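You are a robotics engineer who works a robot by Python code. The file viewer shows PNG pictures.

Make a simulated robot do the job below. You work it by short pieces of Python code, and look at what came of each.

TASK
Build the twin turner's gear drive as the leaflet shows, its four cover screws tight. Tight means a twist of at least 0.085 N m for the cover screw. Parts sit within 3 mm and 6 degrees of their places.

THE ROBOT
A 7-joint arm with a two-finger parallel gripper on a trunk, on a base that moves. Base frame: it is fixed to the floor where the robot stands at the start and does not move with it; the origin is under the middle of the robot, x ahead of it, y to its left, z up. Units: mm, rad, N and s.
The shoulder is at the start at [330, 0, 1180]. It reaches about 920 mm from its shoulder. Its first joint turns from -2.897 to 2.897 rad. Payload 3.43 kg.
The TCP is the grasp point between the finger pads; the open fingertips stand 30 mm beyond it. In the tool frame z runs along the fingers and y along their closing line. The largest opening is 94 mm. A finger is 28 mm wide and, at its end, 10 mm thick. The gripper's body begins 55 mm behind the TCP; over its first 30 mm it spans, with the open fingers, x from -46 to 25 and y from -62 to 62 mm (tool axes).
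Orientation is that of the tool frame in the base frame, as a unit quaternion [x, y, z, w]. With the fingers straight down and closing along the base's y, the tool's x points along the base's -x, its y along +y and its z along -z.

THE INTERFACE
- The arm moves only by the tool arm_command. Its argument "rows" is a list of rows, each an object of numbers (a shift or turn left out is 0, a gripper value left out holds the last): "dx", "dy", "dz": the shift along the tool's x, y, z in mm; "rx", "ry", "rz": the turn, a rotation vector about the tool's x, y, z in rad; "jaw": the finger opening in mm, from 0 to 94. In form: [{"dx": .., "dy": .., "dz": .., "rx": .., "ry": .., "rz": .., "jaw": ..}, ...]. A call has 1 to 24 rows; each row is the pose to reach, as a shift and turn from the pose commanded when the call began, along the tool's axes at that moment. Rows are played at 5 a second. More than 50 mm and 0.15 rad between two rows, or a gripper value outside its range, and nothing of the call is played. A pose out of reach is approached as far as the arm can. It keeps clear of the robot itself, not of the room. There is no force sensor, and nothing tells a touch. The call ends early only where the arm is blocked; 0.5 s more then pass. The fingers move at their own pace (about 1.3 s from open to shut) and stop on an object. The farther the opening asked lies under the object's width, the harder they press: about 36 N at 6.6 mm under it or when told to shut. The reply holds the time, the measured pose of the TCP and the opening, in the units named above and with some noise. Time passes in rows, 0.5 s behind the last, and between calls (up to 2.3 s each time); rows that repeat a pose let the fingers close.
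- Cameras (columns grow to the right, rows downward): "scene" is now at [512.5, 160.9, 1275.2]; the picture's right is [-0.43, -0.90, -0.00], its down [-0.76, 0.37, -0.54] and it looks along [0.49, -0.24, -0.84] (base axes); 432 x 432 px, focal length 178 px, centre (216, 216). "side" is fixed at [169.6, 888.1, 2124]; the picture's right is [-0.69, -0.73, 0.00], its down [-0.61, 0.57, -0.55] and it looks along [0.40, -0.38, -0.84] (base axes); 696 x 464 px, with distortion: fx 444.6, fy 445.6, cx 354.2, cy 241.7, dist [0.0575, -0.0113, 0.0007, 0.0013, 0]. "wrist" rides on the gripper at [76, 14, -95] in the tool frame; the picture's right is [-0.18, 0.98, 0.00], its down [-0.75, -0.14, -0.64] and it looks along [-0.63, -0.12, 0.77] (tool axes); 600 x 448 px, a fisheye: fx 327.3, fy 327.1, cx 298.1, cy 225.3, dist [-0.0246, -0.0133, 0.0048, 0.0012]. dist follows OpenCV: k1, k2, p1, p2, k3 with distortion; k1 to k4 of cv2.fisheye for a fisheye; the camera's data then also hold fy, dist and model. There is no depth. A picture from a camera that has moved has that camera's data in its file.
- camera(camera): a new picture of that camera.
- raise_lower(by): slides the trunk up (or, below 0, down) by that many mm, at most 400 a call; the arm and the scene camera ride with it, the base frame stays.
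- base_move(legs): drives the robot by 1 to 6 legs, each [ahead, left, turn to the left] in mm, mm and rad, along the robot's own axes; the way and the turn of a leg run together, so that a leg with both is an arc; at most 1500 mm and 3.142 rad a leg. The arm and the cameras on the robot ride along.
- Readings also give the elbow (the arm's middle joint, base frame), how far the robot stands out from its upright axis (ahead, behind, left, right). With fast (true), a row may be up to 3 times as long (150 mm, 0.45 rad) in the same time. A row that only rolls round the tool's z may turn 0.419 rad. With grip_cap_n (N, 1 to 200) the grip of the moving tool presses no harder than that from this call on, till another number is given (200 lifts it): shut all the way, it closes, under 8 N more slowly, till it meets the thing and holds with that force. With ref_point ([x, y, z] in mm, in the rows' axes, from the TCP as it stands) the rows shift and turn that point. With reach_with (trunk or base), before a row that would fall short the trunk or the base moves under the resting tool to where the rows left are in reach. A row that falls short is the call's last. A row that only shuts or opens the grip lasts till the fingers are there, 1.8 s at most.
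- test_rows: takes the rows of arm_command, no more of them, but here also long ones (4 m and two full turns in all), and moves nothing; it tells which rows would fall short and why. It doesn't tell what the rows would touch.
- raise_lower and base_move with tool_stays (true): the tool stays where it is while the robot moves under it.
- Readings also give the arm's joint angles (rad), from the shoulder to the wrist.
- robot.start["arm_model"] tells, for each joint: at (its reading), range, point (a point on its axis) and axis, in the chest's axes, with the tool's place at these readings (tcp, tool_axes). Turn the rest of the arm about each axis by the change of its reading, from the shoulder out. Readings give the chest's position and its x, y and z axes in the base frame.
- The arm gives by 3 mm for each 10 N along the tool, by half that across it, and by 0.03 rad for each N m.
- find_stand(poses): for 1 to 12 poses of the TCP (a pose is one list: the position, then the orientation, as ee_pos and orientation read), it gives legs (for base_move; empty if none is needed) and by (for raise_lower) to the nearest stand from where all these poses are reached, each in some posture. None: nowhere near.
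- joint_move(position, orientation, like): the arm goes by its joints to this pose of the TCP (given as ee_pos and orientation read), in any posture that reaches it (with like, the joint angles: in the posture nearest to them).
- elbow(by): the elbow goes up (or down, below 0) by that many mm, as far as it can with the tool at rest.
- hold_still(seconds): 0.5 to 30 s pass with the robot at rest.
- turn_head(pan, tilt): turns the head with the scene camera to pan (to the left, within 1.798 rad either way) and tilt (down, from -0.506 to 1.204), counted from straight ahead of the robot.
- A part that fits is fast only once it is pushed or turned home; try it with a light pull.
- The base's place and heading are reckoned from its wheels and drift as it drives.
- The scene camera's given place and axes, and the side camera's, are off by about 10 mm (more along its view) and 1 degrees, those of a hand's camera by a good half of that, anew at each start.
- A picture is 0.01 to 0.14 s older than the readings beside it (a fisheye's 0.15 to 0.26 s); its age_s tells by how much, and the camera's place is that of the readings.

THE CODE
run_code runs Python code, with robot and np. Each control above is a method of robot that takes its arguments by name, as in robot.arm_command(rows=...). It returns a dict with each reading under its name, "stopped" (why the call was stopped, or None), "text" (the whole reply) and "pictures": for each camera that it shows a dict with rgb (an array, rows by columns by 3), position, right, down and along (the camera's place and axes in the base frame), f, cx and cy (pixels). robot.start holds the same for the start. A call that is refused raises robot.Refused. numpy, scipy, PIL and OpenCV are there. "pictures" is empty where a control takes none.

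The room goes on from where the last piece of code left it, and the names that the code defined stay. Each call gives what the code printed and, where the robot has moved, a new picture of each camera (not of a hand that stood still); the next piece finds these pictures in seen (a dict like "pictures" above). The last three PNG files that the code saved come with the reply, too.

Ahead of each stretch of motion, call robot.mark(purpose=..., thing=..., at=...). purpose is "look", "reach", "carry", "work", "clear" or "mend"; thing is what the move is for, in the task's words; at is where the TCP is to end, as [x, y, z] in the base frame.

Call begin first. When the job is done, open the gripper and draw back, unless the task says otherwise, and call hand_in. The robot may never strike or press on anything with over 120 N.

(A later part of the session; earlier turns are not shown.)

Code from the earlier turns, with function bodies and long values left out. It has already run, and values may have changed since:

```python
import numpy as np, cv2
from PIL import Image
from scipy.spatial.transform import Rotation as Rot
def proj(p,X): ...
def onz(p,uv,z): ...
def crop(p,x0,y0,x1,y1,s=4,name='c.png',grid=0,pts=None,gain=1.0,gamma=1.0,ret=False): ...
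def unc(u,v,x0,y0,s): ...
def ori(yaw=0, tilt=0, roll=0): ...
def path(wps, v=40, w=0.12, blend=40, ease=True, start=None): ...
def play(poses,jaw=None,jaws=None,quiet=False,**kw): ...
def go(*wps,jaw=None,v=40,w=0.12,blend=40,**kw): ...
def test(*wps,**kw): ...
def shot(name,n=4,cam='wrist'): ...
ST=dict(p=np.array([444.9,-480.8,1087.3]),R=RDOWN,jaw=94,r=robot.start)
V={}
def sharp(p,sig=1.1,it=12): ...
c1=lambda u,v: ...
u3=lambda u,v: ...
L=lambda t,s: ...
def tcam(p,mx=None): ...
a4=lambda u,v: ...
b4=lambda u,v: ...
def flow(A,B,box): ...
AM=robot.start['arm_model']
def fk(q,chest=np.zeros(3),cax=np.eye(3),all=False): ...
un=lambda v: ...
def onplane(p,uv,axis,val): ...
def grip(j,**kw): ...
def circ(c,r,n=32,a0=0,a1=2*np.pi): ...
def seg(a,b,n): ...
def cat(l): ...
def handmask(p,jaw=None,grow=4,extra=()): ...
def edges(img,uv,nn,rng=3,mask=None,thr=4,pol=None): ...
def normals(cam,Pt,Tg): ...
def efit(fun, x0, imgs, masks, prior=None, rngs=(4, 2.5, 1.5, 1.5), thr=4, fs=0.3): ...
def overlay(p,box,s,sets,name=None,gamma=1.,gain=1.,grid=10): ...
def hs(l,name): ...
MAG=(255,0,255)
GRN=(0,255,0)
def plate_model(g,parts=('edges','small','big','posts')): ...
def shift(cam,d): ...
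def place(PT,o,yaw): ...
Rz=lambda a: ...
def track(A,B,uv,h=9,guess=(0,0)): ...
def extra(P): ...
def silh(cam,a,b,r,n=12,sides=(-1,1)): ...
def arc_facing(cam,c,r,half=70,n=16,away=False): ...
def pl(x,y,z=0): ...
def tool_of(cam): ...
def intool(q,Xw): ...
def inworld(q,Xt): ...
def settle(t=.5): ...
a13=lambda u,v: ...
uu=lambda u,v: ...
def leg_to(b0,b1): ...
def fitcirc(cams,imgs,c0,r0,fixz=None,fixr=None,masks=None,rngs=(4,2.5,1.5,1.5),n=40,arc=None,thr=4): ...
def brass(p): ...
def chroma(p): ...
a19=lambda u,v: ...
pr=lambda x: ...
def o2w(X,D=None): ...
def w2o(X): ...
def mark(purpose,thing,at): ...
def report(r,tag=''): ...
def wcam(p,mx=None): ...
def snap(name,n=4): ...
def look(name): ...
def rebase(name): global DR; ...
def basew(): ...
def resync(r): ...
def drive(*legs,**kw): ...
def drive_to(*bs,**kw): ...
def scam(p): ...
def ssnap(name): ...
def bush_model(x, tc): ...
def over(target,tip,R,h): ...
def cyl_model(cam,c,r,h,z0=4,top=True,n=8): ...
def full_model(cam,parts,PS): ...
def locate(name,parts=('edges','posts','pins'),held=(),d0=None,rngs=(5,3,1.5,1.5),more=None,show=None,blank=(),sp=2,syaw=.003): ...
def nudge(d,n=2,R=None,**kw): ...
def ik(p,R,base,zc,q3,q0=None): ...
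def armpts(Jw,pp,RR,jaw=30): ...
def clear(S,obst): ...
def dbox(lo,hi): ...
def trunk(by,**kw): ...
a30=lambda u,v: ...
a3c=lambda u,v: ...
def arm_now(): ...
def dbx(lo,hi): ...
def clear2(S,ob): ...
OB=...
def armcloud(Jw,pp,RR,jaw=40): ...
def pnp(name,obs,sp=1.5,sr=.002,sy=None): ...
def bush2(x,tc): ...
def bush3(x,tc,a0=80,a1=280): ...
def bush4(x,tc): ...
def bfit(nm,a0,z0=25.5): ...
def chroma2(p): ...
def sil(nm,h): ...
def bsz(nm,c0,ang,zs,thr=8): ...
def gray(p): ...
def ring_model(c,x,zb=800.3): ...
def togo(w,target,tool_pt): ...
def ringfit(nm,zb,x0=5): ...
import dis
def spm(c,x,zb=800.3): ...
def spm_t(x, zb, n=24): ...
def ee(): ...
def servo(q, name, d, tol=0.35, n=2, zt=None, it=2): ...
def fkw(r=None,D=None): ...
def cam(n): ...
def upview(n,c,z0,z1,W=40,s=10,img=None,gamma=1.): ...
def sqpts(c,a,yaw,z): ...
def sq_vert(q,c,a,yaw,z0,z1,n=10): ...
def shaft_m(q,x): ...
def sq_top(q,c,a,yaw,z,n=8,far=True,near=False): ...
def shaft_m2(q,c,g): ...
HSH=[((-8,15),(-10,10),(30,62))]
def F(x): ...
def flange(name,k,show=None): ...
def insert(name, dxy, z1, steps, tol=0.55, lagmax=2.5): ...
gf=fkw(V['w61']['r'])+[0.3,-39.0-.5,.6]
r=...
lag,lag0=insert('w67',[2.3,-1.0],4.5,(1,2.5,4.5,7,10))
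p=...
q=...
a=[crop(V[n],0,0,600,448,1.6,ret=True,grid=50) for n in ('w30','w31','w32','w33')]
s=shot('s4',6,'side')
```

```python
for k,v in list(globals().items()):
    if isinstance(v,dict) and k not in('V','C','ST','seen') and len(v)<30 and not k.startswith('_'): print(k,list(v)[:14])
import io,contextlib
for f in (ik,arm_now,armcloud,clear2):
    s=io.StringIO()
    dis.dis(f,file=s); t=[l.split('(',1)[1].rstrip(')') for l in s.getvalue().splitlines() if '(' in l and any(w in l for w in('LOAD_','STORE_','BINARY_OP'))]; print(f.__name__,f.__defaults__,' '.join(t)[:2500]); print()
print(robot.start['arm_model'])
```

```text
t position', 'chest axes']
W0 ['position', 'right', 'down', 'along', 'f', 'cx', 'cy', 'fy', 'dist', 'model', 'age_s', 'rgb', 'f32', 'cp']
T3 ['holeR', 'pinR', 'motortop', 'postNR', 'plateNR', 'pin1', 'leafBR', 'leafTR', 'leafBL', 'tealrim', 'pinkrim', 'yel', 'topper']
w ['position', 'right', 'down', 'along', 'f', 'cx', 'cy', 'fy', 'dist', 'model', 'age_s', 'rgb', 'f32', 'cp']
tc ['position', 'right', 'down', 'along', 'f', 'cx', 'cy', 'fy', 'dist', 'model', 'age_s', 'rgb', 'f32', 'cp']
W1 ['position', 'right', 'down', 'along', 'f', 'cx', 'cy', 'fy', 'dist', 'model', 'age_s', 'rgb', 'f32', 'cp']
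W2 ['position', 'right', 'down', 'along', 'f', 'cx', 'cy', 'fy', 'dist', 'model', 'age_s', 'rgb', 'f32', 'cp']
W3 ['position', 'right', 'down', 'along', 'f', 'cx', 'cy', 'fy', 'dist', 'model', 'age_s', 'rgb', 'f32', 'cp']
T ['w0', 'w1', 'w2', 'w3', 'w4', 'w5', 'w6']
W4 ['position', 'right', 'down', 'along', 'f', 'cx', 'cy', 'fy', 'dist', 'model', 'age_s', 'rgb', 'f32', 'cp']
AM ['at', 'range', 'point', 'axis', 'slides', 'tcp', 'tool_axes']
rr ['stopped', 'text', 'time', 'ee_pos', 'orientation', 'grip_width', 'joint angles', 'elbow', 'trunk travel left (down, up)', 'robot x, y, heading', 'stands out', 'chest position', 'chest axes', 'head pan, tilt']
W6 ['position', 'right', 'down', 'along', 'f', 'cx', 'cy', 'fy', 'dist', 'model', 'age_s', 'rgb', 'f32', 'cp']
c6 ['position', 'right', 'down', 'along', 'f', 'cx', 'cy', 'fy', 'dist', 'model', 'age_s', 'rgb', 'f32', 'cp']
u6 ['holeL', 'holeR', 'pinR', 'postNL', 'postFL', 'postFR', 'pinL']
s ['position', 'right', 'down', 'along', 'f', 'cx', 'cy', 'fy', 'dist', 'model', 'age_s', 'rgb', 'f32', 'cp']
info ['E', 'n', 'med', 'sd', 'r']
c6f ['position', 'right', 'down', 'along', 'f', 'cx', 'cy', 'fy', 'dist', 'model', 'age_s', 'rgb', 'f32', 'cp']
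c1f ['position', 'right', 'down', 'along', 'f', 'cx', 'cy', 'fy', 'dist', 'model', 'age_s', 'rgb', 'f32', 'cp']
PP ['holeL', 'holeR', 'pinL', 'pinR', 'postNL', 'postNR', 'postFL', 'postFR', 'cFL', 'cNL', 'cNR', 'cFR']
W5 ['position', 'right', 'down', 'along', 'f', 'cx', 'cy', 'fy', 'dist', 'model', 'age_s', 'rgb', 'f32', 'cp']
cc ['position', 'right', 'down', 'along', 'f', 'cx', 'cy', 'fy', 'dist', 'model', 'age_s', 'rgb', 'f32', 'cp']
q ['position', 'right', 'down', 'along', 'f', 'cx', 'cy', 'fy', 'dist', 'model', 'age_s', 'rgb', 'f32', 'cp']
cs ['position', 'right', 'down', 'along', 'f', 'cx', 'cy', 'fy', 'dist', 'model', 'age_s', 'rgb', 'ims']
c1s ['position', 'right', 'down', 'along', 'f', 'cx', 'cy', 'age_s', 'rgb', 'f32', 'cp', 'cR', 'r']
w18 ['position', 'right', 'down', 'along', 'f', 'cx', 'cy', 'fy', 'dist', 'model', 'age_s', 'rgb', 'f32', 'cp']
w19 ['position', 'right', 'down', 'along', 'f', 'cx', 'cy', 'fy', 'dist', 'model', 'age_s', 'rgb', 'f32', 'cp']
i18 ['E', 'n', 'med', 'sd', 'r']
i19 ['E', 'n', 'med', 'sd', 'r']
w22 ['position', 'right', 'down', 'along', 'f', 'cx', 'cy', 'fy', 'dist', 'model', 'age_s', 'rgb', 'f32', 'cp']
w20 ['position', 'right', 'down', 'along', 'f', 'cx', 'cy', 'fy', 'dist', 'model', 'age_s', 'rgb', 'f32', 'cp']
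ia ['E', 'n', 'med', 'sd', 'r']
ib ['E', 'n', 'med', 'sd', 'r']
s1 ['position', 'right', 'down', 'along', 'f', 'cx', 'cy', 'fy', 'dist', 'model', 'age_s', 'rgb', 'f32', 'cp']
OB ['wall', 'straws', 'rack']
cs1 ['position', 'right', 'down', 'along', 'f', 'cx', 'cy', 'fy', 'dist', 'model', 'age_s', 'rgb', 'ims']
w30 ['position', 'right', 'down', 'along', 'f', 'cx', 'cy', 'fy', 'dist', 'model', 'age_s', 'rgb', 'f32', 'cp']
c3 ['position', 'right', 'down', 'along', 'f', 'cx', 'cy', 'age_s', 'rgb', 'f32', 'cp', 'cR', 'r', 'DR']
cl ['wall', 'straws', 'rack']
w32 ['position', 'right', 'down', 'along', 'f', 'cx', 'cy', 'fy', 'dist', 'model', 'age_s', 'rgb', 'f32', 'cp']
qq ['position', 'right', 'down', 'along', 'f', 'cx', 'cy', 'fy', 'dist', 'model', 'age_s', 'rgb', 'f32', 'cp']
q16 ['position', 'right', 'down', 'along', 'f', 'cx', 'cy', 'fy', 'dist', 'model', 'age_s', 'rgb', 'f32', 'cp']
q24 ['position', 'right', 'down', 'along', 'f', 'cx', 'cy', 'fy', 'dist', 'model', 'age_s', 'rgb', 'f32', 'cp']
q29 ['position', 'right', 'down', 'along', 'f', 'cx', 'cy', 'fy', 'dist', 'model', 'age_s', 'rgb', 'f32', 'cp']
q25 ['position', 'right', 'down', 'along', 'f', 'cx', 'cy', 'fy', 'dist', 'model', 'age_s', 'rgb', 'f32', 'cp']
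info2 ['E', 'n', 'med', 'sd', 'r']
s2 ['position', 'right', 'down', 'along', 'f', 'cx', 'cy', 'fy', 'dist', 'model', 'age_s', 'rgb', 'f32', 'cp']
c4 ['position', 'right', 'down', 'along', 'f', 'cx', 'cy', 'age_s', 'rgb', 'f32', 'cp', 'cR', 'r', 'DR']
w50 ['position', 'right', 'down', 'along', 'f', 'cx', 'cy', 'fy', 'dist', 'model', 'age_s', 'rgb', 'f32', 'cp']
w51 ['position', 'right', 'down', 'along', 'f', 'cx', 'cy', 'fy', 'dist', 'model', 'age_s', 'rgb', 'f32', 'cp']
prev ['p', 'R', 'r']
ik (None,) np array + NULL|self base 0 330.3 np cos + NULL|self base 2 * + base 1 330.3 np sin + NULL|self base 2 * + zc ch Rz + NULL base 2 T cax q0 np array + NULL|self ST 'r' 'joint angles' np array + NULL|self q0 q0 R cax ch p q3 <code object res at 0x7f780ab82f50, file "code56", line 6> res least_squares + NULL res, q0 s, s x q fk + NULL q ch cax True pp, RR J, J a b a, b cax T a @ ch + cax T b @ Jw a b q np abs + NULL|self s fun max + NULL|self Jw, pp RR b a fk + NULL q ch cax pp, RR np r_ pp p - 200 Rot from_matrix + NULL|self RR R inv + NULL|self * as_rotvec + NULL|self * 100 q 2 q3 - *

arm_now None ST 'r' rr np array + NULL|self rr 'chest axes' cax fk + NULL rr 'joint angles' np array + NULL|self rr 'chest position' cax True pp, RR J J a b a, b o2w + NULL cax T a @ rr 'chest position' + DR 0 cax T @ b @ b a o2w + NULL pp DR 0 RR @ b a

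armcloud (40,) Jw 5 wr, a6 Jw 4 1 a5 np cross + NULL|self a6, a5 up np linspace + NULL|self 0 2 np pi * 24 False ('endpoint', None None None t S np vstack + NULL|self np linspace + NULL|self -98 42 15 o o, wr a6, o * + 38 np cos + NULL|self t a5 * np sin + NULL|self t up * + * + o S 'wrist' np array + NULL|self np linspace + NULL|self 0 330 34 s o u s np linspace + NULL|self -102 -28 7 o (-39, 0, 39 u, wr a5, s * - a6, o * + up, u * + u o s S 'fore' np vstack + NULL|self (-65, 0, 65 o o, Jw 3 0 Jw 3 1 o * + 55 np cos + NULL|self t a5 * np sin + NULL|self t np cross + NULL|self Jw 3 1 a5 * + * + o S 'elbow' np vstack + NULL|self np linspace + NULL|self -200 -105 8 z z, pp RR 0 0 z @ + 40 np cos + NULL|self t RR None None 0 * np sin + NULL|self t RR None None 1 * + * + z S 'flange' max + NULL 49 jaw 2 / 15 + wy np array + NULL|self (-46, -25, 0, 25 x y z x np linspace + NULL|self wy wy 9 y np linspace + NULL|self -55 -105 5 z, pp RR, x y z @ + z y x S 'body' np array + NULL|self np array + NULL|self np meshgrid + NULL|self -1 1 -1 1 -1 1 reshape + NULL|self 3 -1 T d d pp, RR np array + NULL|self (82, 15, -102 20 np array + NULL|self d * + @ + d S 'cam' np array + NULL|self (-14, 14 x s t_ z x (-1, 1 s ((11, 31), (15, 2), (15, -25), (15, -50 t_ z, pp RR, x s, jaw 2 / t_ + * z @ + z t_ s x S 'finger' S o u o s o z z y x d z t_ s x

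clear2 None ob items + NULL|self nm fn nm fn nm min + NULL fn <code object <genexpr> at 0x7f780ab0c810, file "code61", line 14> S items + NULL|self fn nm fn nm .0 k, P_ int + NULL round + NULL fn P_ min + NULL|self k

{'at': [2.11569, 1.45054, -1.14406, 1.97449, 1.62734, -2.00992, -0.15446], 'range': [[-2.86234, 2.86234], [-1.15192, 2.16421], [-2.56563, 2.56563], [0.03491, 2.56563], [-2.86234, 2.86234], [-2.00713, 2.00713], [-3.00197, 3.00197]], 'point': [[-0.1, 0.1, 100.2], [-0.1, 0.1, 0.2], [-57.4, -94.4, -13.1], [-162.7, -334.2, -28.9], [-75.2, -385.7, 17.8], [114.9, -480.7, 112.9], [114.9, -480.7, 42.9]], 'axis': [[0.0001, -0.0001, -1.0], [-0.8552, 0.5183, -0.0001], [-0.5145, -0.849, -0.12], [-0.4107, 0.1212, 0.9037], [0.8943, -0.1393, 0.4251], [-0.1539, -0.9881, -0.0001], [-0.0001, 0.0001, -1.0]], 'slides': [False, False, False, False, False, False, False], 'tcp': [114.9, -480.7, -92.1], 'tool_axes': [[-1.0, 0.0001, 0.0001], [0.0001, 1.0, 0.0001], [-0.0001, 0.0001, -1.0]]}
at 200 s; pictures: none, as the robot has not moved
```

```python
PIN=np.array([912,-1110.5,800.3])
q0=[2.16,1.375,-2.0,1.3,1.9,-0.9,-1.0]
def evalpose(p,R,base,zc,q3,q0=q0,jaw=36,ob=OB):
    qq,err,(Jw,pp,RR)=ik(np.array(p,float),R,base,zc,q3,q0) if False else (None,None,(None,None,None))
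o=ik(PIN+[0,0,40],ori(0),(420,-540,0),1300,-1.9,q0); print(len(o),[type(a) for a in o]); print(o[0],o[1])
def evalpose(p,R,base,zc,q3,q0=q0,jaw=36,ob=OB):
    o=ik(np.array(p,float),R,base,zc,q3,q0); return o[0],o[1],clear2(armcloud(*o[2:],jaw),ob)
for base in [(420,-540,0),(420,-620,0),(350,-620,0),(450,-480,0),(300,-700,0)]:
  for zc in (1190,1300,1400):
    for yw in (0,-45,-90,-135):
        res=[evalpose(PIN+[0,0,40],ori(yw),base,zc,q3) for q3 in (-1.7,-2.1)]
        print(base,zc,yw,[(round(e,1),c['wall'],c['straws'],c['rack']) for qq,e,c in res],res[0][0].round(1))
```

```text
-1.5 -0.4]
(420, -620, 0) 1300 -45 [(np.float64(0.0), (23, 'body'), (0, 'fore'), (50, 'body')), (np.float64(0.0), (23, 'body'), (6, 'cam'), (50, 'body'))] [ 2.1  1.  -1.7  1.6  1.  -1.5  0.4]
(420, -620, 0) 1300 -90 [(np.float64(0.0), (38, 'wrist'), (0, 'fore'), (31, 'finger')), (np.float64(0.0), (43, 'wrist'), (16, 'fore'), (31, 'finger'))] [ 2.1  1.  -1.7  1.6  1.  -1.5  1.2]
(420, -620, 0) 1300 -135 [(np.float64(0.0), (23, 'body'), (0, 'fore'), (27, 'finger')), (np.float64(0.0), (23, 'body'), (16, 'fore'), (27, 'finger'))] [ 2.1  1.  -1.7  1.6  1.  -1.5  2. ]
(420, -620, 0) 1400 0 [(np.float64(0.0), (36, 'wrist'), (6, 'fore'), (27, 'finger')), (np.float64(0.0), (40, 'wrist'), (21, 'fore'), (27, 'finger'))] [ 2.   0.8 -1.7  1.4  0.9 -1.3 -0.5]
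(420, -620, 0) 1400 -45 [(np.float64(0.0), (23, 'body'), (6, 'cam'), (50, 'body')), (np.float64(0.0), (23, 'body'), (6, 'cam'), (50, 'body'))] [ 2.   0.8 -1.7  1.4  0.9 -1.3  0.3]
(420, -620, 0) 1400 -90 [(np.float64(0.0), (36, 'wrist'), (6, 'fore'), (31, 'finger')), (np.float64(0.0), (40, 'wrist'), (21, 'fore'), (31, 'finger'))] [ 2.   0.8 -1.7  1.4  0.9 -1.3  1.1]
(420, -620, 0) 1400 -135 [(np.float64(0.0), (23, 'body'), (6, 'fore'), (27, 'finger')), (np.float64(0.0), (23, 'body'), (21, 'fore'), (27, 'finger'))] [ 2.   0.8 -1.7  1.4  0.9 -1.3  1.9]
(350, -620, 0) 1190 0 [(np.float64(0.0), (41, 'body'), (0, 'fore'), (27, 'finger')), (np.float64(0.0), (41, 'body'), (15, 'fore'), (27, 'finger'))] [ 1.9  1.3 -1.7  1.7  1.3 -1.5 -0.1]
(350, -620, 0) 1190 -45 [(np.float64(0.0), (23, 'body'), (0, 'fore'), (50, 'body')), (np.float64(0.0), (23, 'body'), (6, 'cam'), (50, 'body'))] [ 1.9  1.3 -1.7  1.7  1.3 -1.5  0.7]
(350, -620, 0) 1190 -90 [(np.float64(0.0), (44, 'body'), (0, 'fore'), (31, 'finger')), (np.float64(0.0), (44, 'body'), (15, 'fore'), (31, 'finger'))] [ 1.9  1.3 -1.7  1.7  1.3 -1.5  1.4]
(350, -620, 0) 1190 -135 [(np.float64(0.0), (23, 'body'), (0, 'fore'), (27, 'finger')), (np.float64(0.0), (23, 'body'), (15, 'fore'), (27, 'finger'))] [ 1.9  1.3 -1.7  1.7  1.3 -1.5  2.2]
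(350, -620, 0) 1300 0 [(np.float64(0.0), (40, 'wrist'), (0, 'fore'), (27, 'finger')), (np.float64(0.0), (41, 'body'), (16, 'fore'), (27, 'finger'))] [ 1.9  1.  -1.7  1.5  1.  -1.4 -0.3]
(350, -620, 0) 1300 -45 [(np.float64(0.0), (23, 'body'), (0, 'fore'), (50, 'body')), (np.float64(0.0), (23, 'body'), (6, 'cam'), (50, 'body'))] [ 1.9  1.  -1.7  1.5  1.  -1.4  0.5]
(350, -620, 0) 1300 -90 [(np.float64(0.0), (40, 'wrist'), (0, 'fore'), (31, 'finger')), (np.float64(0.0), (44, 'body'), (16, 'fore'), (31, 'finger'))] [ 1.9  1.  -1.7  1.5  1.  -1.4  1.3]
(350, -620, 0) 1300 -135 [(np.float64(0.0), (23, 'body'), (0, 'fore'), (27, 'finger')), (np.float64(0.0), (23, 'body'), (16, 'fore'), (27, 'finger'))] [ 1.9  1.  -1.7  1.5  1.  -1.4  2.1]
(350, -620, 0) 1400 0 [(np.float64(0.0), (37, 'wrist'), (9, 'fore'), (27, 'finger')), (np.float64(0.0), (41, 'body'), (23, 'fore'), (27, 'finger'))] [ 1.8  0.9 -1.7  1.2  0.9 -1.3 -0.4]
(350, -620, 0) 1400 -45 [(np.float64(0.0), (23, 'body'), (6, 'cam'), (50, 'body')), (np.float64(0.0), (23, 'body'), (6, 'cam'), (50, 'body'))] [ 1.8  0.9 -1.7  1.2  0.9 -1.3  0.4]
(350, -620, 0) 1400 -90 [(np.float64(0.0), (37, 'wrist'), (9, 'fore'), (31, 'finger')), (np.float64(0.0), (41, 'wrist'), (23, 'fore'), (31, 'finger'))] [ 1.8  0.9 -1.7  1.2  0.9 -1.3  1.2]
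(350, -620, 0) 1400 -135 [(np.float64(0.0), (23, 'body'), (9, 'fore'), (27, 'finger')), (np.float64(0.0), (23, 'body'), (23, 'fore'), (27, 'finger'))] [ 1.8  0.9 -1.7  1.2  0.9 -1.3  2. ]
(450, -480, 0) 1190 0 [(np.float64(0.0), (34, 'wrist'), (4, 'fore'), (27, 'finger')), (np.float64(0.0), (34, 'wrist'), (25, 'fore'), (27, 'finger'))] [ 1.9  1.4 -1.7  1.2  1.4 -1.4 -0.6]
(450, -480, 0) 1190 -45 [(np.float64(0.0), (23, 'body'), (4, 'fore'), (50, 'body')), (np.float64(0.0), (23, 'body'), (6, 'cam'), (50, 'body'))] [ 1.9  1.4 -1.7  1.2  1.4 -1.4  0.2]
(450, -480, 0) 1190 -90 [(np.float64(0.0), (34, 'wrist'), (4, 'fore'), (31, 'finger')), (np.float64(0.0), (34, 'wrist'), (25, 'fore'), (31, 'finger'))] [ 1.9  1.4 -1.7  1.2  1.4 -1.4  0.9]
(450, -480, 0) 1190 -135 [(np.float64(0.0), (23, 'body'), (4, 'fore'), (27, 'finger')), (np.float64(0.0), (23, 'body'), (25, 'fore'), (27, 'finger'))] [ 1.9  1.4 -1.7  1.2  1.4 -1.4  1.7]
(450, -480, 0) 1300 0 [(np.float64(0.0), (34, 'wrist'), (19, 'fore'), (27, 'finger')), (np.float64(0.0), (34, 'wrist'), (33, 'fore'), (27, 'finger'))] [ 1.7  1.2 -1.7  0.9  1.3 -1.2 -0.8]
(450, -480, 0) 1300 -45 [(np.float64(0.0), (23, 'body'), (6, 'cam'), (50, 'body')), (np.float64(0.0), (23, 'body'), (6, 'cam'), (50, 'body'))] [ 1.7  1.2 -1.7  0.9  1.3 -1.2  0. ]
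(450, -480, 0) 1300 -90 [(np.float64(0.0), (34, 'wrist'), (19, 'fore'), (31, 'finger')), (np.float64(0.0), (34, 'wrist'), (33, 'fore'), (31, 'finger'))] [ 1.7  1.2 -1.7  0.9  1.3 -1.2  0.8]
(450, -480, 0) 1300 -135 [(np.float64(0.0), (23, 'body'), (19, 'fore'), (27, 'finger')), (np.float64(0.0), (23, 'body'), (33, 'fore'), (27, 'finger'))] [ 1.7  1.2 -1.7  0.9  1.3 -1.2  1.6]
(450, -480, 0) 1400 0 [(np.float64(8.8), (53, 'body'), (20, 'cam'), (22, 'finger')), (np.float64(9.1), (53, 'body'), (20, 'cam'), (22, 'finger'))] [ 1.5  1.1 -1.7  0.4  1.5 -1.  -1. ]
(450, -480, 0) 1400 -45 [(np.float64(8.8), (35, 'body'), (8, 'cam'), (48, 'body')), (np.float64(9.1), (35, 'body'), (8, 'cam'), (47, 'finger'))] [ 1.5  1.1 -1.7  0.4  1.5 -1.  -0.2]
(450, -480, 0) 1400 -90 [(np.float64(8.8), (54, 'wrist'), (32, 'body'), (22, 'finger')), (np.float64(9.1), (55, 'wrist'), (31, 'body'), (22, 'finger'))] [ 1.5  1.1 -1.7  0.4  1.5 -1.   0.6]
(450, -480, 0) 1400 -135 [(np.float64(8.8), (35, 'body'), (30, 'body'), (23, 'finger')), (np.float64(9.1), (35, 'body'), (29, 'body'), (22, 'finger'))] [ 1.5  1.1 -1.7  0.4  1.5 -1.   1.3]
(300, -700, 0) 1190 0 [(np.float64(0.0), (41, 'body'), (0, 'fore'), (27, 'finger')), (np.float64(0.0), (41, 'body'), (3, 'fore'), (27, 'finger'))] [ 1.8  1.2 -1.7  1.9  1.2 -1.6  0.1]
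(300, -700, 0) 1190 -45 [(np.float64(0.0), (23, 'body'), (0, 'fore'), (50, 'body')), (np.float64(0.0), (23, 'body'), (3, 'fore'), (50, 'body'))] [ 1.8  1.2 -1.7  1.9  1.2 -1.6  0.9]
(300, -700, 0) 1190 -90 [(np.float64(0.0), (44, 'body'), (0, 'fore'), (31, 'finger')), (np.float64(0.0), (41, 'wrist'), (3, 'fore'), (31, 'finger'))] [ 1.8  1.2 -1.7  1.9  1.2 -1.6  1.7]
(300, -700, 0) 1190 -135 [(np.float64(0.0), (23, 'body'), (0, 'fore'), (27, 'finger')), (np.float64(0.0), (23, 'body'), (3, 'fore'), (27, 'finger'))] [ 1.8  1.2 -1.7  1.9  1.2 -1.6  2.5]
(300, -700, 0) 1300 0 [(np.float64(0.0), (41, 'body'), (0, 'fore'), (27, 'finger')), (np.float64(0.0), (41, 'body'), (4, 'fore'), (27, 'finger'))] [ 1.8  0.9 -1.7  1.7  0.9 -1.6 -0.1]
(300, -700, 0) 1300 -45 [(np.float64(0.0), (23, 'body'), (0, 'fore'), (50, 'body')), (np.float64(0.0), (23, 'body'), (4, 'fore'), (50, 'body'))] [ 1.8  0.9 -1.7  1.7  0.9 -1.6  0.7]
(300, -700, 0) 1300 -90 [(np.float64(0.0), (44, 'body'), (0, 'fore'), (31, 'finger')), (np.float64(0.0), (43, 'wrist'), (4, 'fore'), (31, 'finger'))] [ 1.8  0.9 -1.7  1.7  0.9 -1.6  1.5]
(300, -700, 0) 1300 -135 [(np.float64(0.0), (23, 'body'), (0, 'fore'), (27, 'finger')), (np.float64(0.0), (23, 'body'), (4, 'fore'), (27, 'finger'))] [ 1.8  0.9 -1.7  1.7  0.9 -1.6  2.3]
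(300, -700, 0) 1400 0 [(np.float64(0.0), (41, 'body'), (0, 'fore'), (27, 'finger')), (np.float64(0.0), (41, 'body'), (11, 'fore'), (27, 'finger'))] [ 1.8  0.8 -1.7  1.4  0.8 -1.4 -0.2]
(300, -700, 0) 1400 -45 [(np.float64(0.0), (23, 'body'), (0, 'fore'), (50, 'body')), (np.float64(0.0), (23, 'body'), (6, 'cam'), (50, 'body'))] [ 1.8  0.8 -1.7  1.4  0.8 -1.4  0.6]
(300, -700, 0) 1400 -90 [(np.float64(0.0), (42, 'wrist'), (0, 'fore'), (31, 'finger')), (np.float64(0.0), (44, 'body'), (11, 'fore'), (31, 'finger'))] [ 1.8  0.8 -1.7  1.4  0.8 -1.4  1.4]
(300, -700, 0) 1400 -135 [(np.float64(0.0), (23, 'body'), (0, 'fore'), (27, 'finger')), (np.float64(0.0), (23, 'body'), (11, 'fore'), (27, 'finger'))] [ 1.8  0.8 -1.7  1.4  0.8 -1.4  2.2]
at 200 s; pictures: none, as the robot has not moved
```

```python
for base in [(450,-490,0),(450,-510,0),(450,-530,0),(450,-560,.15),(450,-440,-.15)]:
  for zc in (1280,1320):
    res=[evalpose(PIN+[0,0,41],ori(-90),base,zc,q3) for q3 in (-1.7,-1.9,-2.1)]
    print(base,zc,[(c['wall'][0],c['straws']) for qq,e,c in res],res[1][0].round(2))
rng=np.array(AM['range'])
TG={'motor':(pl(0,0,45),0),'motorH':(pl(0,0,110),0),'shL':(pl(0,100,130),0),'shR':(pl(0,-100,130),0),'b1':((1026,318.6,841),0),'b2':((981,457.4,841),15),'w1':((1046,202.3,841),0),'w2':((1042,-379,841),-15),'cov':((1046,-153,840),0)}
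for sx,sy in [(400,0),(400,60),(420,20),(420,60),(440,20)]:
  for zc in (1140,1190,1240):
    out={}
    for k,(p,yw) in TG.items():
        o=ik(np.array(p,float),ori(yw),(sx-330.3,sy,0),zc,-1.85,[.7,1.6,-1.85,1.6,1.5,-1.3,1.]); out[k]=round(float(o[0][3]),2) if o[1]<.1 else 'X'
    print(sx,sy,zc,out)
```

```text
(450, -490, 0) 1280 [(34, (13, 'fore')), (34, (21, 'fore')), (34, (30, 'fore'))] [ 1.8   1.32 -1.9   1.08  1.5  -1.17  0.91]
(450, -490, 0) 1320 [(34, (20, 'fore')), (34, (27, 'fore')), (34, (34, 'fore'))] [ 1.74  1.25 -1.9   0.94  1.49 -1.12  0.85]
(450, -510, 0) 1280 [(34, (8, 'fore')), (35, (18, 'fore')), (35, (28, 'fore'))] [ 1.86  1.32 -1.9   1.22  1.43 -1.18  1.  ]
(450, -510, 0) 1320 [(34, (14, 'fore')), (34, (22, 'fore')), (34, (30, 'fore'))] [ 1.82  1.24 -1.9   1.1   1.41 -1.14  0.95]
(450, -530, 0) 1280 [(35, (5, 'fore')), (36, (17, 'fore')), (36, (27, 'fore'))] [ 1.92  1.31 -1.9   1.34  1.38 -1.2   1.07]
(450, -530, 0) 1320 [(34, (10, 'fore')), (35, (19, 'fore')), (35, (29, 'fore'))] [ 1.88  1.23 -1.9   1.23  1.34 -1.16  1.03]
(450, -560, 0.15) 1280 [(34, (8, 'fore')), (35, (18, 'fore')), (35, (28, 'fore'))] [ 2.    1.32 -1.9   1.22  1.43 -1.18  1.01]
(450, -560, 0.15) 1320 [(34, (14, 'fore')), (34, (22, 'fore')), (34, (30, 'fore'))] [ 1.96  1.24 -1.9   1.1   1.41 -1.14  0.96]
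(450, -440, -0.15) 1280 [(34, (13, 'fore')), (34, (22, 'fore')), (34, (30, 'fore'))] [ 1.63  1.32 -1.9   1.07  1.5  -1.17  0.91]
(450, -440, -0.15) 1320 [(34, (21, 'fore')), (34, (27, 'fore')), (34, (34, 'fore'))] [ 1.57  1.25 -1.9   0.93  1.49 -1.12  0.85]
400 0 1140 {'motor': 2.56, 'motorH': 2.55, 'shL': 2.46, 'shR': 2.49, 'b1': 0.7, 'b2': 'X', 'w1': 1.02, 'w2': 'X', 'cov': 1.13}
400 0 1190 {'motor': 2.53, 'motorH': 2.56, 'shL': 2.5, 'shR': 2.53, 'b1': 0.4, 'b2': 'X', 'w1': 0.93, 'w2': 'X', 'cov': 1.05}
400 0 1240 {'motor': 2.46, 'motorH': 2.54, 'shL': 2.49, 'shR': 2.52, 'b1': 'X', 'b2': 'X', 'w1': 0.78, 'w2': 'X', 'cov': 0.93}
400 60 1140 {'motor': 2.55, 'motorH': 2.54, 'shL': 2.51, 'shR': 2.43, 'b1': 1.01, 'b2': 0.68, 'w1': 1.14, 'w2': 'X', 'cov': 0.98}
400 60 1190 {'motor': 2.52, 'motorH': 2.55, 'shL': 2.54, 'shR': 2.46, 'b1': 0.93, 'b2': 'X', 'w1': 1.08, 'w2': 'X', 'cov': 0.89}
400 60 1240 {'motor': 2.46, 'motorH': 2.53, 'shL': 2.53, 'shR': 2.46, 'b1': 0.78, 'b2': 'X', 'w1': 0.96, 'w2': 'X', 'cov': 0.73}
420 20 1140 {'motor': 2.62, 'motorH': 2.61, 'shL': 2.54, 'shR': 2.54, 'b1': 1.03, 'b2': 'X', 'w1': 1.21, 'w2': 'X', 'cov': 1.23}
420 20 1190 {'motor': 2.59, 'motorH': 2.62, 'shL': 2.58, 'shR': 2.57, 'b1': 0.95, 'b2': 'X', 'w1': 1.15, 'w2': 'X', 'cov': 1.17}
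420 20 1240 {'motor': 2.52, 'motorH': 2.6, 'shL': 2.57, 'shR': 2.56, 'b1': 0.8, 'b2': 'X', 'w1': 1.05, 'w2': 'X', 'cov': 1.06}
420 60 1140 {'motor': 2.61, 'motorH': 2.6, 'shL': 2.57, 'shR': 2.49, 'b1': 1.16, 'b2': 0.91, 'w1': 1.28, 'w2': 'X', 'cov': 1.15}
420 60 1190 {'motor': 2.58, 'motorH': 2.61, 'shL': 2.61, 'shR': 2.52, 'b1': 1.1, 'b2': 0.81, 'w1': 1.22, 'w2': 'X', 'cov': 1.07}
420 60 1240 {'motor': 2.51, 'motorH': 2.59, 'shL': 2.6, 'shR': 2.52, 'b1': 0.99, 'b2': 0.58, 'w1': 1.13, 'w2': 'X', 'cov': 0.96}
440 20 1140 {'motor': 2.68, 'motorH': 2.67, 'shL': 2.6, 'shR': 2.59, 'b1': 1.17, 'b2': 0.81, 'w1': 1.34, 'w2': 'X', 'cov': 1.35}
440 20 1190 {'motor': 2.65, 'motorH': 2.69, 'shL': 2.64, 'shR': 2.63, 'b1': 1.11, 'b2': 0.67, 'w1': 1.28, 'w2': 'X', 'cov': 1.3}
440 20 1240 {'motor': 2.57, 'motorH': 2.66, 'shL': 2.63, 'shR': 2.62, 'b1': 1.0, 'b2': 'X', 'w1': 1.19, 'w2': 'X', 'cov': 1.21}
at 200 s; pictures: none, as the robot has not moved
```

```python
p=ST['p'].copy(); R=ST['R']
mark('clear','shaft',p+[0,0,75])
play([(p+[0,0,3.5],R),(p+[0,0,6.5],R)],jaw=23,quiet=True); print(ST['r']['grip_width'])
b=basew(); print(b)
B1=np.array([450,-490,0.]); rel=np.array([912,-1040])-B1[:2]
t=np.r_[b[:2]+(Rz(b[2])@np.r_[rel,0])[:2],986]; Rp=ori(-90+np.degrees(b[2]))
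mark('reach','pinion',PIN+[0,0,41])
ps=path([(p+[0,0,88],None),((680,-340,990),ori(-45)),(t,Rp)],blend=40,w=.14); js=[None]*len(ps); js[4]=36
r=play(ps,jaws=js)
if not r['stopped']:
    trunk(130)
    drive_to(B1)
    q=look('w69'); print(clear2(armcloud(*arm_now()),OB))
    overlay(V['w69'],(100,0,500,260),3.5,[(proj(q,circ(PIN+[0,0,10],17.5)[0]),MAG)],'a.png',grid=20)
```

```text
23.1
[  0.11 -13.87   0.  ]
 t 205.6 ee [ 461.31 -563.15  989.2 ] ee-cmd [-3.47 -1.52  3.2 ] rot [-0.0, -0.003, -0.004] jaw 36.0 q [2.04, 1.8, -1.78, 1.72, 1.78, -1.33, 1.2] 
 t 207.7 ee [ 461.21 -563.05 1119.7 ] ee-cmd [-3.56 -1.41  2.4 ] rot [-0.001, -0.001, -0.004] jaw 36.0 q [2.04, 1.8, -1.79, 1.71, 1.78, -1.33, 1.2] 
 t 211.5 ee [  924.69 -1030.07  1120.2 ] ee-cmd [-4.97 -1.69  2.9 ] rot [0.0, 0.0, -0.003] jaw 36.0 q [2.04, 1.8, -1.79, 1.71, 1.78, -1.33, 1.2] 
   base [ 451.33 -489.9     0.03]
 t 212.0 ee [  924.99 -1029.88  1120.1 ] ee-cmd [-4.66 -1.5   2.8 ] rot [0.0, 0.0, -0.003] jaw 36.0 q [2.04, 1.8, -1.79, 1.71, 1.78, -1.33, 1.2] 
{'wall': (118, 'wrist'), 'straws': (80, 'finger'), 'rack': (232, 'finger')}
at 212 s; pictures: scene, wrist, side, a.png
```

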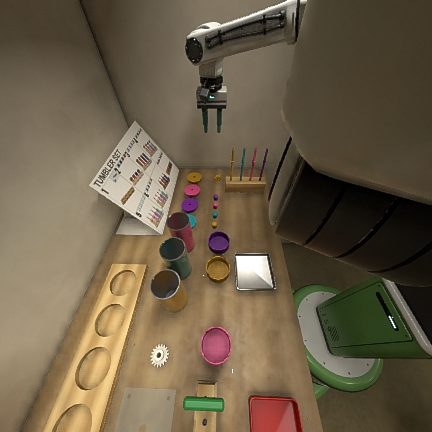

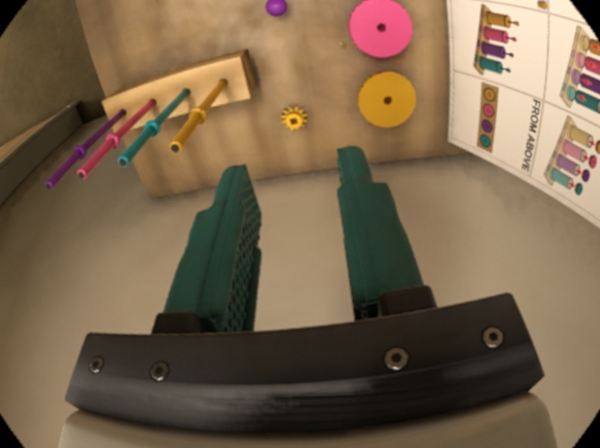

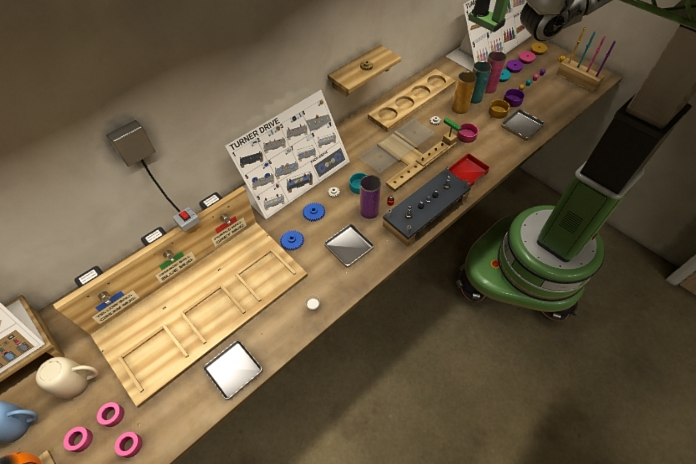

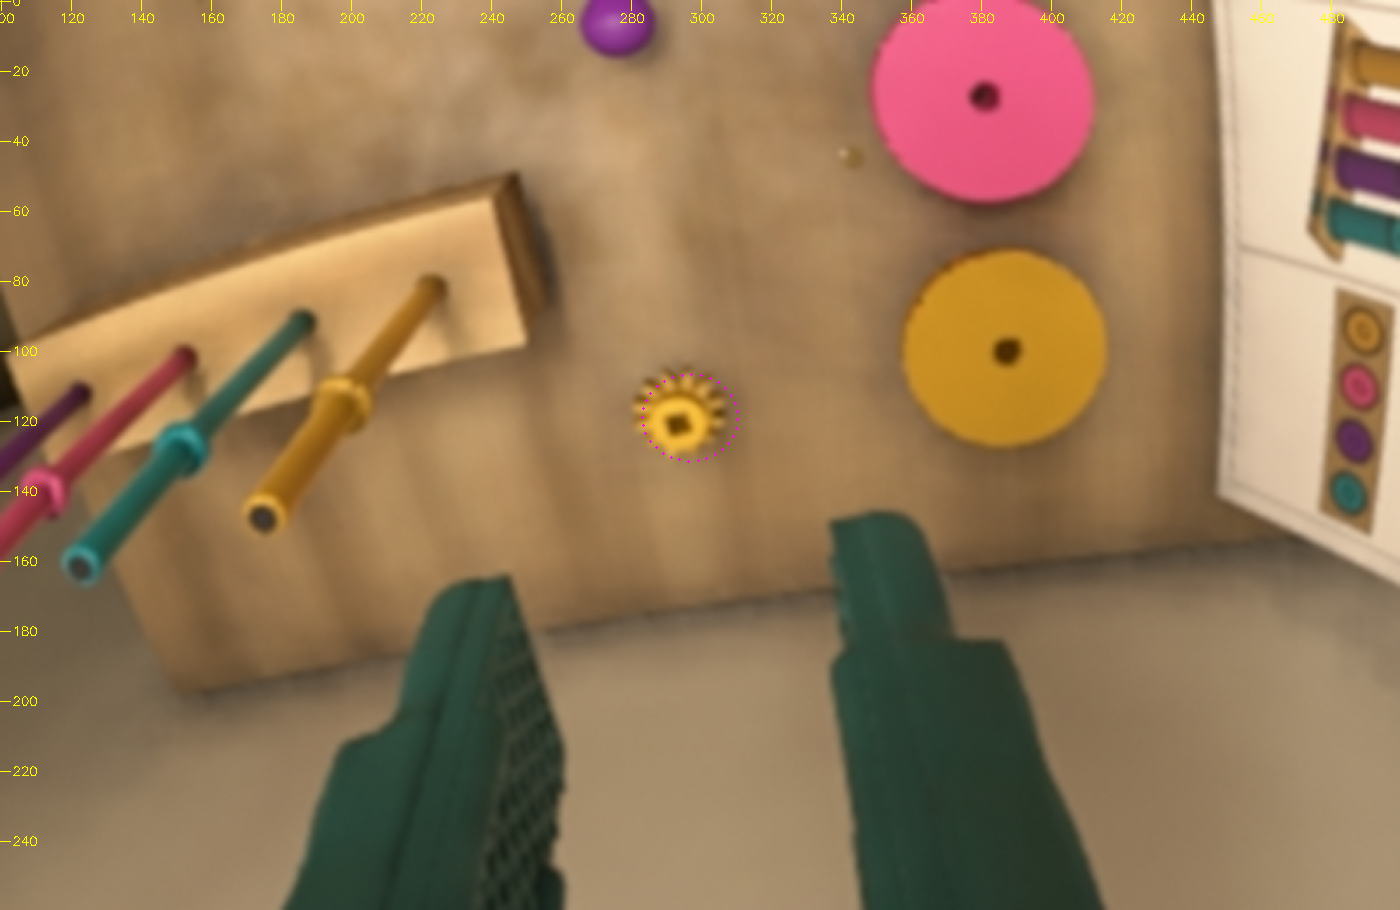

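```python
U=lambda u,v: unc(u,v,100,0,3.5)
q=wcam(V['w69'])
P1=onz(q,U(679,425),819.3); print('pinion',P1)
print('straw top',onz(q,U(264,518),1019),'straw foot',onz(q,U(432,287),858),onz(q,U(80,567),1019))
print('wall',onz(q,[U(200,693),U(560,628),U(960,570),U(1200,542)],800.3))
print('rack',onz(q,[U(527,343),U(492,196)],858))
dP=P1-(PIN+[0,0,19]); dP[2]=0; print(dP)
PINW=np.r_[P1[:2],800.3]
R=ori(-90); tgt=over(PINW+[0,0,10],(4,0,30.9),R,0); print(tgt,fkw()-ST['p'])
b=basew(); zc=ST['r']['chest position'][2]
for h in (270,200,120,45,0):
  for q3 in (-1.75,-1.9,-2.05):
    qq,e,c=evalpose(tgt-dP+[0,0,h],R,b-np.r_[dP[:2],0],zc,q3,q0=ST['r']['joint angles']); print(h,q3,round(e,1),c,qq.round(2))
test((tgt+[0,20,260],R),(tgt+[0,0,200],R),(tgt,R))
crop(sharp(V['w69']),270,95,320,140,14,'a.png')
```

```text
pinion [  908.35 -1109.16   819.3 ]
straw top [  843.76 -1032.92  1019.  ] straw foot [  844.08 -1031.49   858.  ] [  798.4  -1033.17  1019.  ]
wall [[  665.76 -1199.54   800.3 ]
 [  841.82 -1198.34   800.3 ]
 [ 1010.16 -1196.43   800.3 ]
 [ 1117.41 -1194.57   800.3 ]]
rack [[  869.28 -1056.79   858.  ]
 [  869.43 -1006.59   858.  ]]
[-3.65  1.34  0.  ]
[  908.35 -1113.16   841.2 ] [-4.89 -2.17  2.75]
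270 -1.75 0.0 {'wall': (30, 'wrist'), 'straws': (89, 'finger'), 'rack': (225, 'finger')} [ 1.92  1.69 -1.75  1.31  1.73 -1.43  0.96]
270 -1.9 0.0 {'wall': (30, 'wrist'), 'straws': (89, 'finger'), 'rack': (225, 'finger')} [ 1.89  1.79 -1.9   1.3   1.88 -1.32  0.93]
270 -2.05 0.0 {'wall': (30, 'wrist'), 'straws': (89, 'finger'), 'rack': (225, 'finger')} [ 1.84  1.87 -2.05  1.29  2.02 -1.22  0.89]
200 -1.75 0.0 {'wall': (30, 'wrist'), 'straws': (66, 'finger'), 'rack': (156, 'finger')} [ 1.92  1.55 -1.75  1.28  1.6  -1.39  0.96]
200 -1.9 0.0 {'wall': (30, 'wrist'), 'straws': (66, 'finger'), 'rack': (156, 'finger')} [ 1.89  1.65 -1.9   1.28  1.74 -1.28  0.95]
200 -2.05 0.0 {'wall': (30, 'wrist'), 'straws': (66, 'finger'), 'rack': (156, 'finger')} [ 1.84  1.74 -2.05  1.27  1.89 -1.17  0.92]
120 -1.75 0.0 {'wall': (30, 'wrist'), 'straws': (49, 'body'), 'rack': (81, 'finger')} [ 1.88  1.39 -1.75  1.19  1.47 -1.34  0.93]
120 -1.9 0.0 {'wall': (30, 'wrist'), 'straws': (49, 'body'), 'rack': (81, 'finger')} [ 1.86  1.48 -1.9   1.19  1.61 -1.23  0.93]
120 -2.05 0.0 {'wall': (30, 'wrist'), 'straws': (49, 'body'), 'rack': (81, 'finger')} [ 1.82  1.57 -2.05  1.18  1.76 -1.13  0.92]
45 -1.75 0.0 {'wall': (30, 'wrist'), 'straws': (49, 'body'), 'rack': (36, 'finger')} [ 1.82  1.26 -1.75  1.01  1.39 -1.26  0.85]
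45 -1.9 0.0 {'wall': (30, 'wrist'), 'straws': (49, 'body'), 'rack': (36, 'finger')} [ 1.8   1.34 -1.9   1.02  1.54 -1.17  0.86]
45 -2.05 0.0 {'wall': (30, 'wrist'), 'straws': (49, 'body'), 'rack': (36, 'finger')} [ 1.76  1.41 -2.05  1.02  1.69 -1.08  0.86]
0 -1.75 0.0 {'wall': (30, 'wrist'), 'straws': (26, 'fore'), 'rack': (35, 'finger')} [ 1.74  1.19 -1.75  0.84  1.39 -1.19  0.77]
0 -1.9 0.0 {'wall': (30, 'wrist'), 'straws': (30, 'fore'), 'rack': (35, 'finger')} [ 1.72  1.25 -1.9   0.84  1.54 -1.12  0.78]
0 -2.05 0.0 {'wall': (30, 'wrist'), 'straws': (35, 'fore'), 'rack': (35, 'finger')} [ 1.69  1.31 -2.05  0.84  1.69 -1.04  0.77]
11 rows
every row is in reach
at 212 s; pictures: scene, wrist, side, a.png
```

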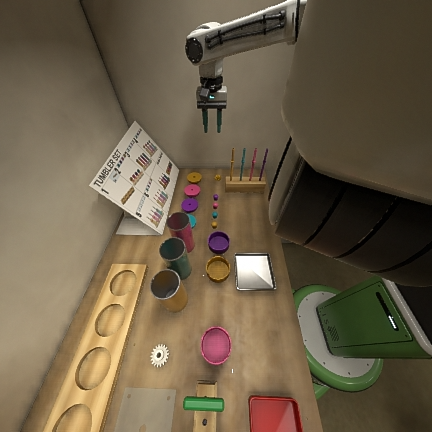

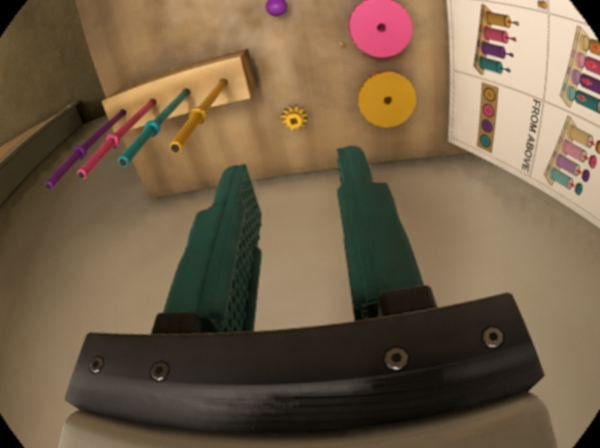

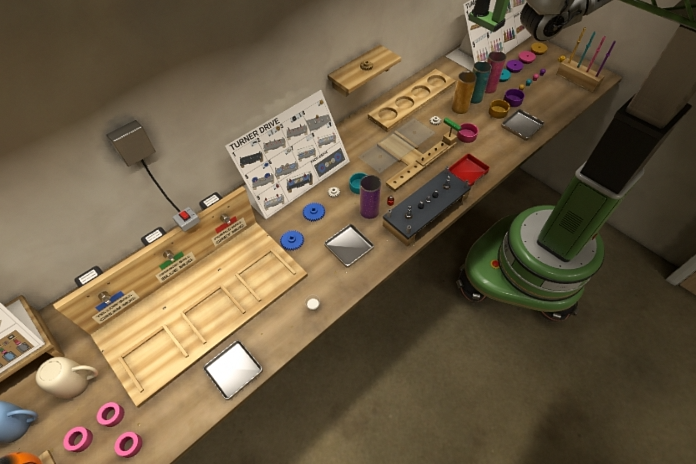

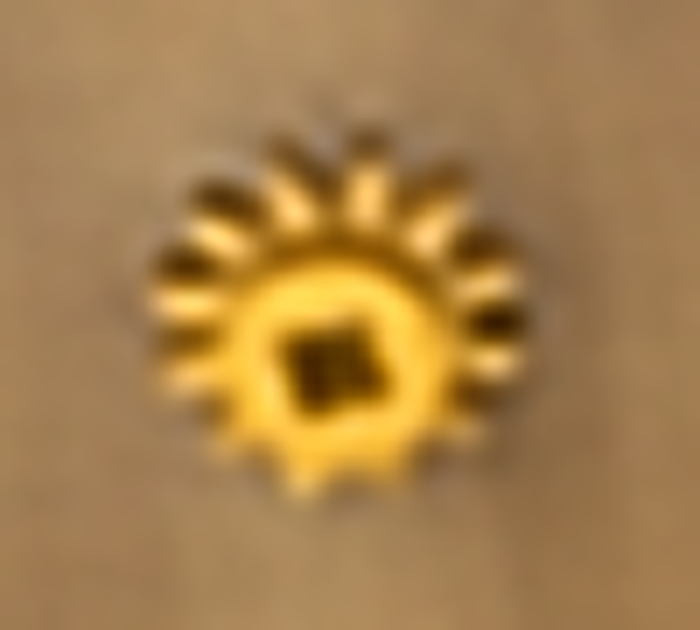

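```python
off=fkw()-ST['p']; t=tgt-off
mark('reach','pinion',tgt)
r=go((t+[0,3,190],R),(t+[0,0,100],R),(t+[0,0,36],R),blend=40)
q=look('w70'); print(fkw(),q['tp'])
Jw,pp,RR=arm_now(); S=armcloud(Jw,pp,RR); print(clear2({k:v-dP for k,v in S.items()},OB))
crop(sharp(V['w70']),240,70,360,190,9,'a.png',grid=10)
```

```text
t 214.3 ee [  910.4  -1113.54   877.4 ] ee-cmd [-2.85 -2.54  2.95] rot [-0.001, -0.004, -0.002] jaw 36.0 q [1.77, 1.34, -1.96, 0.98, 1.59, -1.12, 0.85] 
 t 214.8 ee [  910.6  -1113.54   877.7 ] ee-cmd [-2.65 -2.55  3.25] rot [-0.001, -0.004, -0.002] jaw 36.0 q [1.77, 1.34, -1.96, 0.98, 1.59, -1.12, 0.85] 
[  911.45 -1112.93   878.41] [  911.56 -1113.44   877.36]
{'wall': (31, 'wrist'), 'straws': (49, 'body'), 'rack': (36, 'finger')}
at 215 s; pictures: scene, wrist, side, a.png
```

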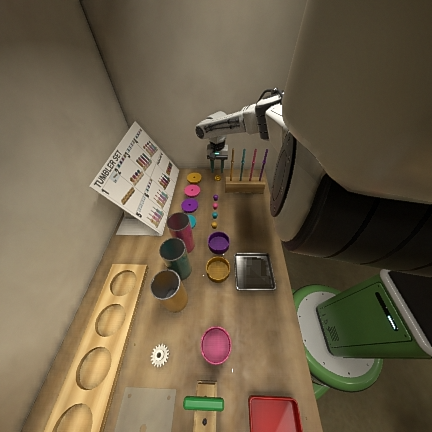

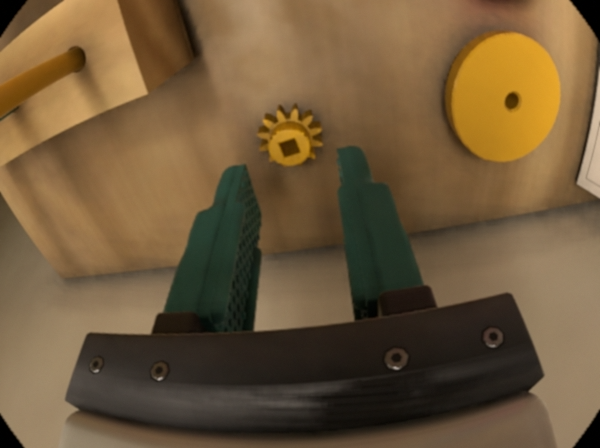

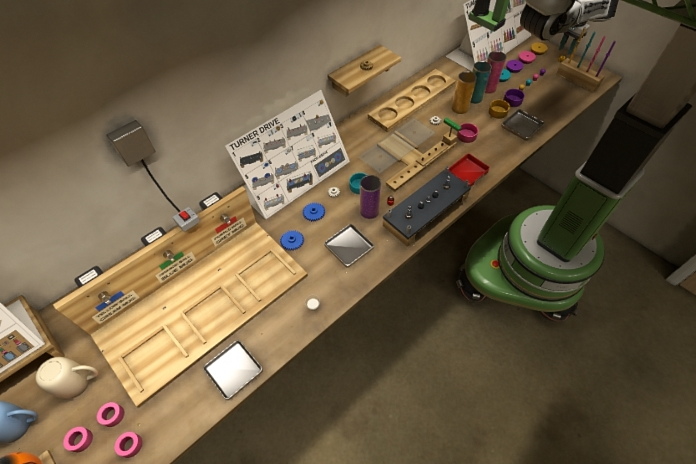

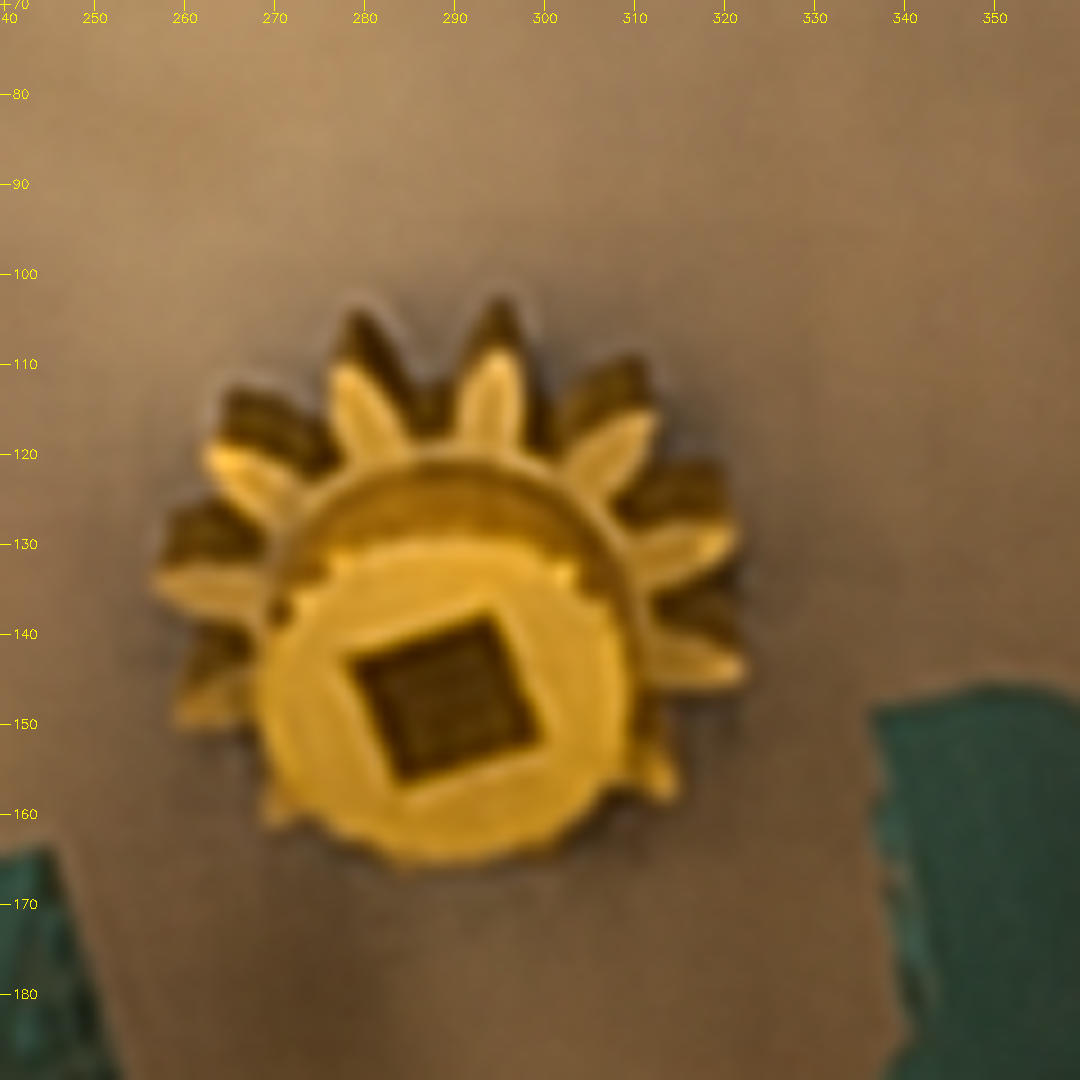

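```python
def tooth_edges(c,z,N,ph,prof,ks,n=3):
    L=[]
    for k in ks:
        Rk=Rz(ph+2*np.pi*k/N)
        for s in(-1,1):
            for (r0,w0),(r1,w1) in zip(prof[:-1],prof[1:]):
                L.append(seg(np.array([c[0],c[1],z])+Rk@[r0,s*w0,0],np.array([c[0],c[1],z])+Rk@[r1,s*w1,0],n))
    return cat(L)
def facing_ks(q,c,N,ph,half=100,lo=0):
    d=np.array(q['position'])[:2]-np.array(c[:2]); a=np.arctan2(d[1],d[0]); dd=lambda k:abs((ph+2*np.pi*k/N-a+np.pi)%(2*np.pi)-np.pi)
    return [k for k in range(N) if np.radians(lo)<=dd(k)<np.radians(half)]
def sq_all(c,a,yaw,z,n=6):
    A=sqpts(c,a,yaw,z); return cat([seg(A[i]+(A[(i+1)%4]-A[i])*.12,A[(i+1)%4]-(A[(i+1)%4]-A[i])*.12,n) for i in range(4)])
def topview(q,img,c,z,W=50,s=14):
    xs=(np.arange(int(W*s))+.5)/s-W/2; Y,X=np.meshgrid(-xs,-xs)  # up = +x, left = +y
    P=np.stack([c[0]+X,c[1]+Y,0*X+z],-1); uv=proj(q,P.reshape(-1,3)).reshape(*X.shape,2).astype(np.float32)
    return cv2.remap(img,uv[...,0],uv[...,1],cv2.INTER_CUBIC)
q=wcam(V['w70']); U=lambda u,v: unc(u,v,240,70,9)
cs_=onz(q,[U(345,660),U(492,610),U(545,742),U(400,790)],818.3); c=cs_.mean(0); print(c,np.linalg.norm(np.diff(cs_[[0,1,2,3,0]],axis=0),axis=1))
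e=cs_[1]-cs_[0]+cs_[2]-cs_[3]; yw=np.arctan2(e[1],e[0]); print(np.degrees(yw))
tp_=onz(q,[U(345,366),U(502,353),U(655,416),U(735,537),U(745,669),U(206,452),U(153,580)],808.3); print(np.degrees(np.arctan2(*(tp_-c)[:,1::-1].T))%30,np.linalg.norm((tp_-c)[:,:2],axis=1))
ph0=np.radians(np.mean(np.degrees(np.arctan2(*(tp_-c)[:,1::-1].T))%30))
ks=facing_ks(q,c,12,ph0,100)
def pm(x):
    c=x[:2]; prof=[(12.6,x[8]),(15,x[9]),(17.2,x[10])]
    return cat([sq_all(c,x[2],x[3],800.3+x[4]),circ((*c,800.3+x[4]),x[5],36),arc_facing(q,(*c,800.3+x[6]),x[5],70,14),tooth_edges(c,800.3+x[6],12,x[7],prof,ks)])
x,info=efit(lambda x:[(q,*pm(x))],[c[0],c[1],8.5,yw,18,10.3,8,ph0,1.7,1.5,.6],[V['w70']['f32']],[None],rngs=(2,1.5,1.2))
print(x,np.degrees(x[[3,7]]),info['n'],info['med'],info['sd']); XP=x
overlay(sharp(V['w70']),(250,95,330,175),12,[(proj(q,pm(x)[0]),MAG),(proj(q,tooth_edges(x[:2],800.3,12,x[7],[(15,x[9]),(17.2,x[10])],facing_ks(q,c,12,ph0,60))[0]),GRN)],'a.png');
print(intool(q,[*x[:2],800.3+x[6]]))
```

```text
[  908.33 -1110.58   818.3 ] [8.57 8.64 8.64 8.66]
9.564265088109751
[8.12 8.8  7.77 8.46 9.96 9.68 8.53] [17.22 17.27 17.59 17.31 17.43 17.61 17.38]
[  908.49 -1110.03     8.39     0.15    19.11    10.29     9.2      0.16     1.97     1.69     0.57] [8.59 9.02] [158] [0.1] [0.27 1.06 0.14 0.02 2.19 0.16 2.34 0.   0.06 0.1  0.17]
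[ 3.61 -3.16 67.84]
at 215 s; pictures: a.png
```

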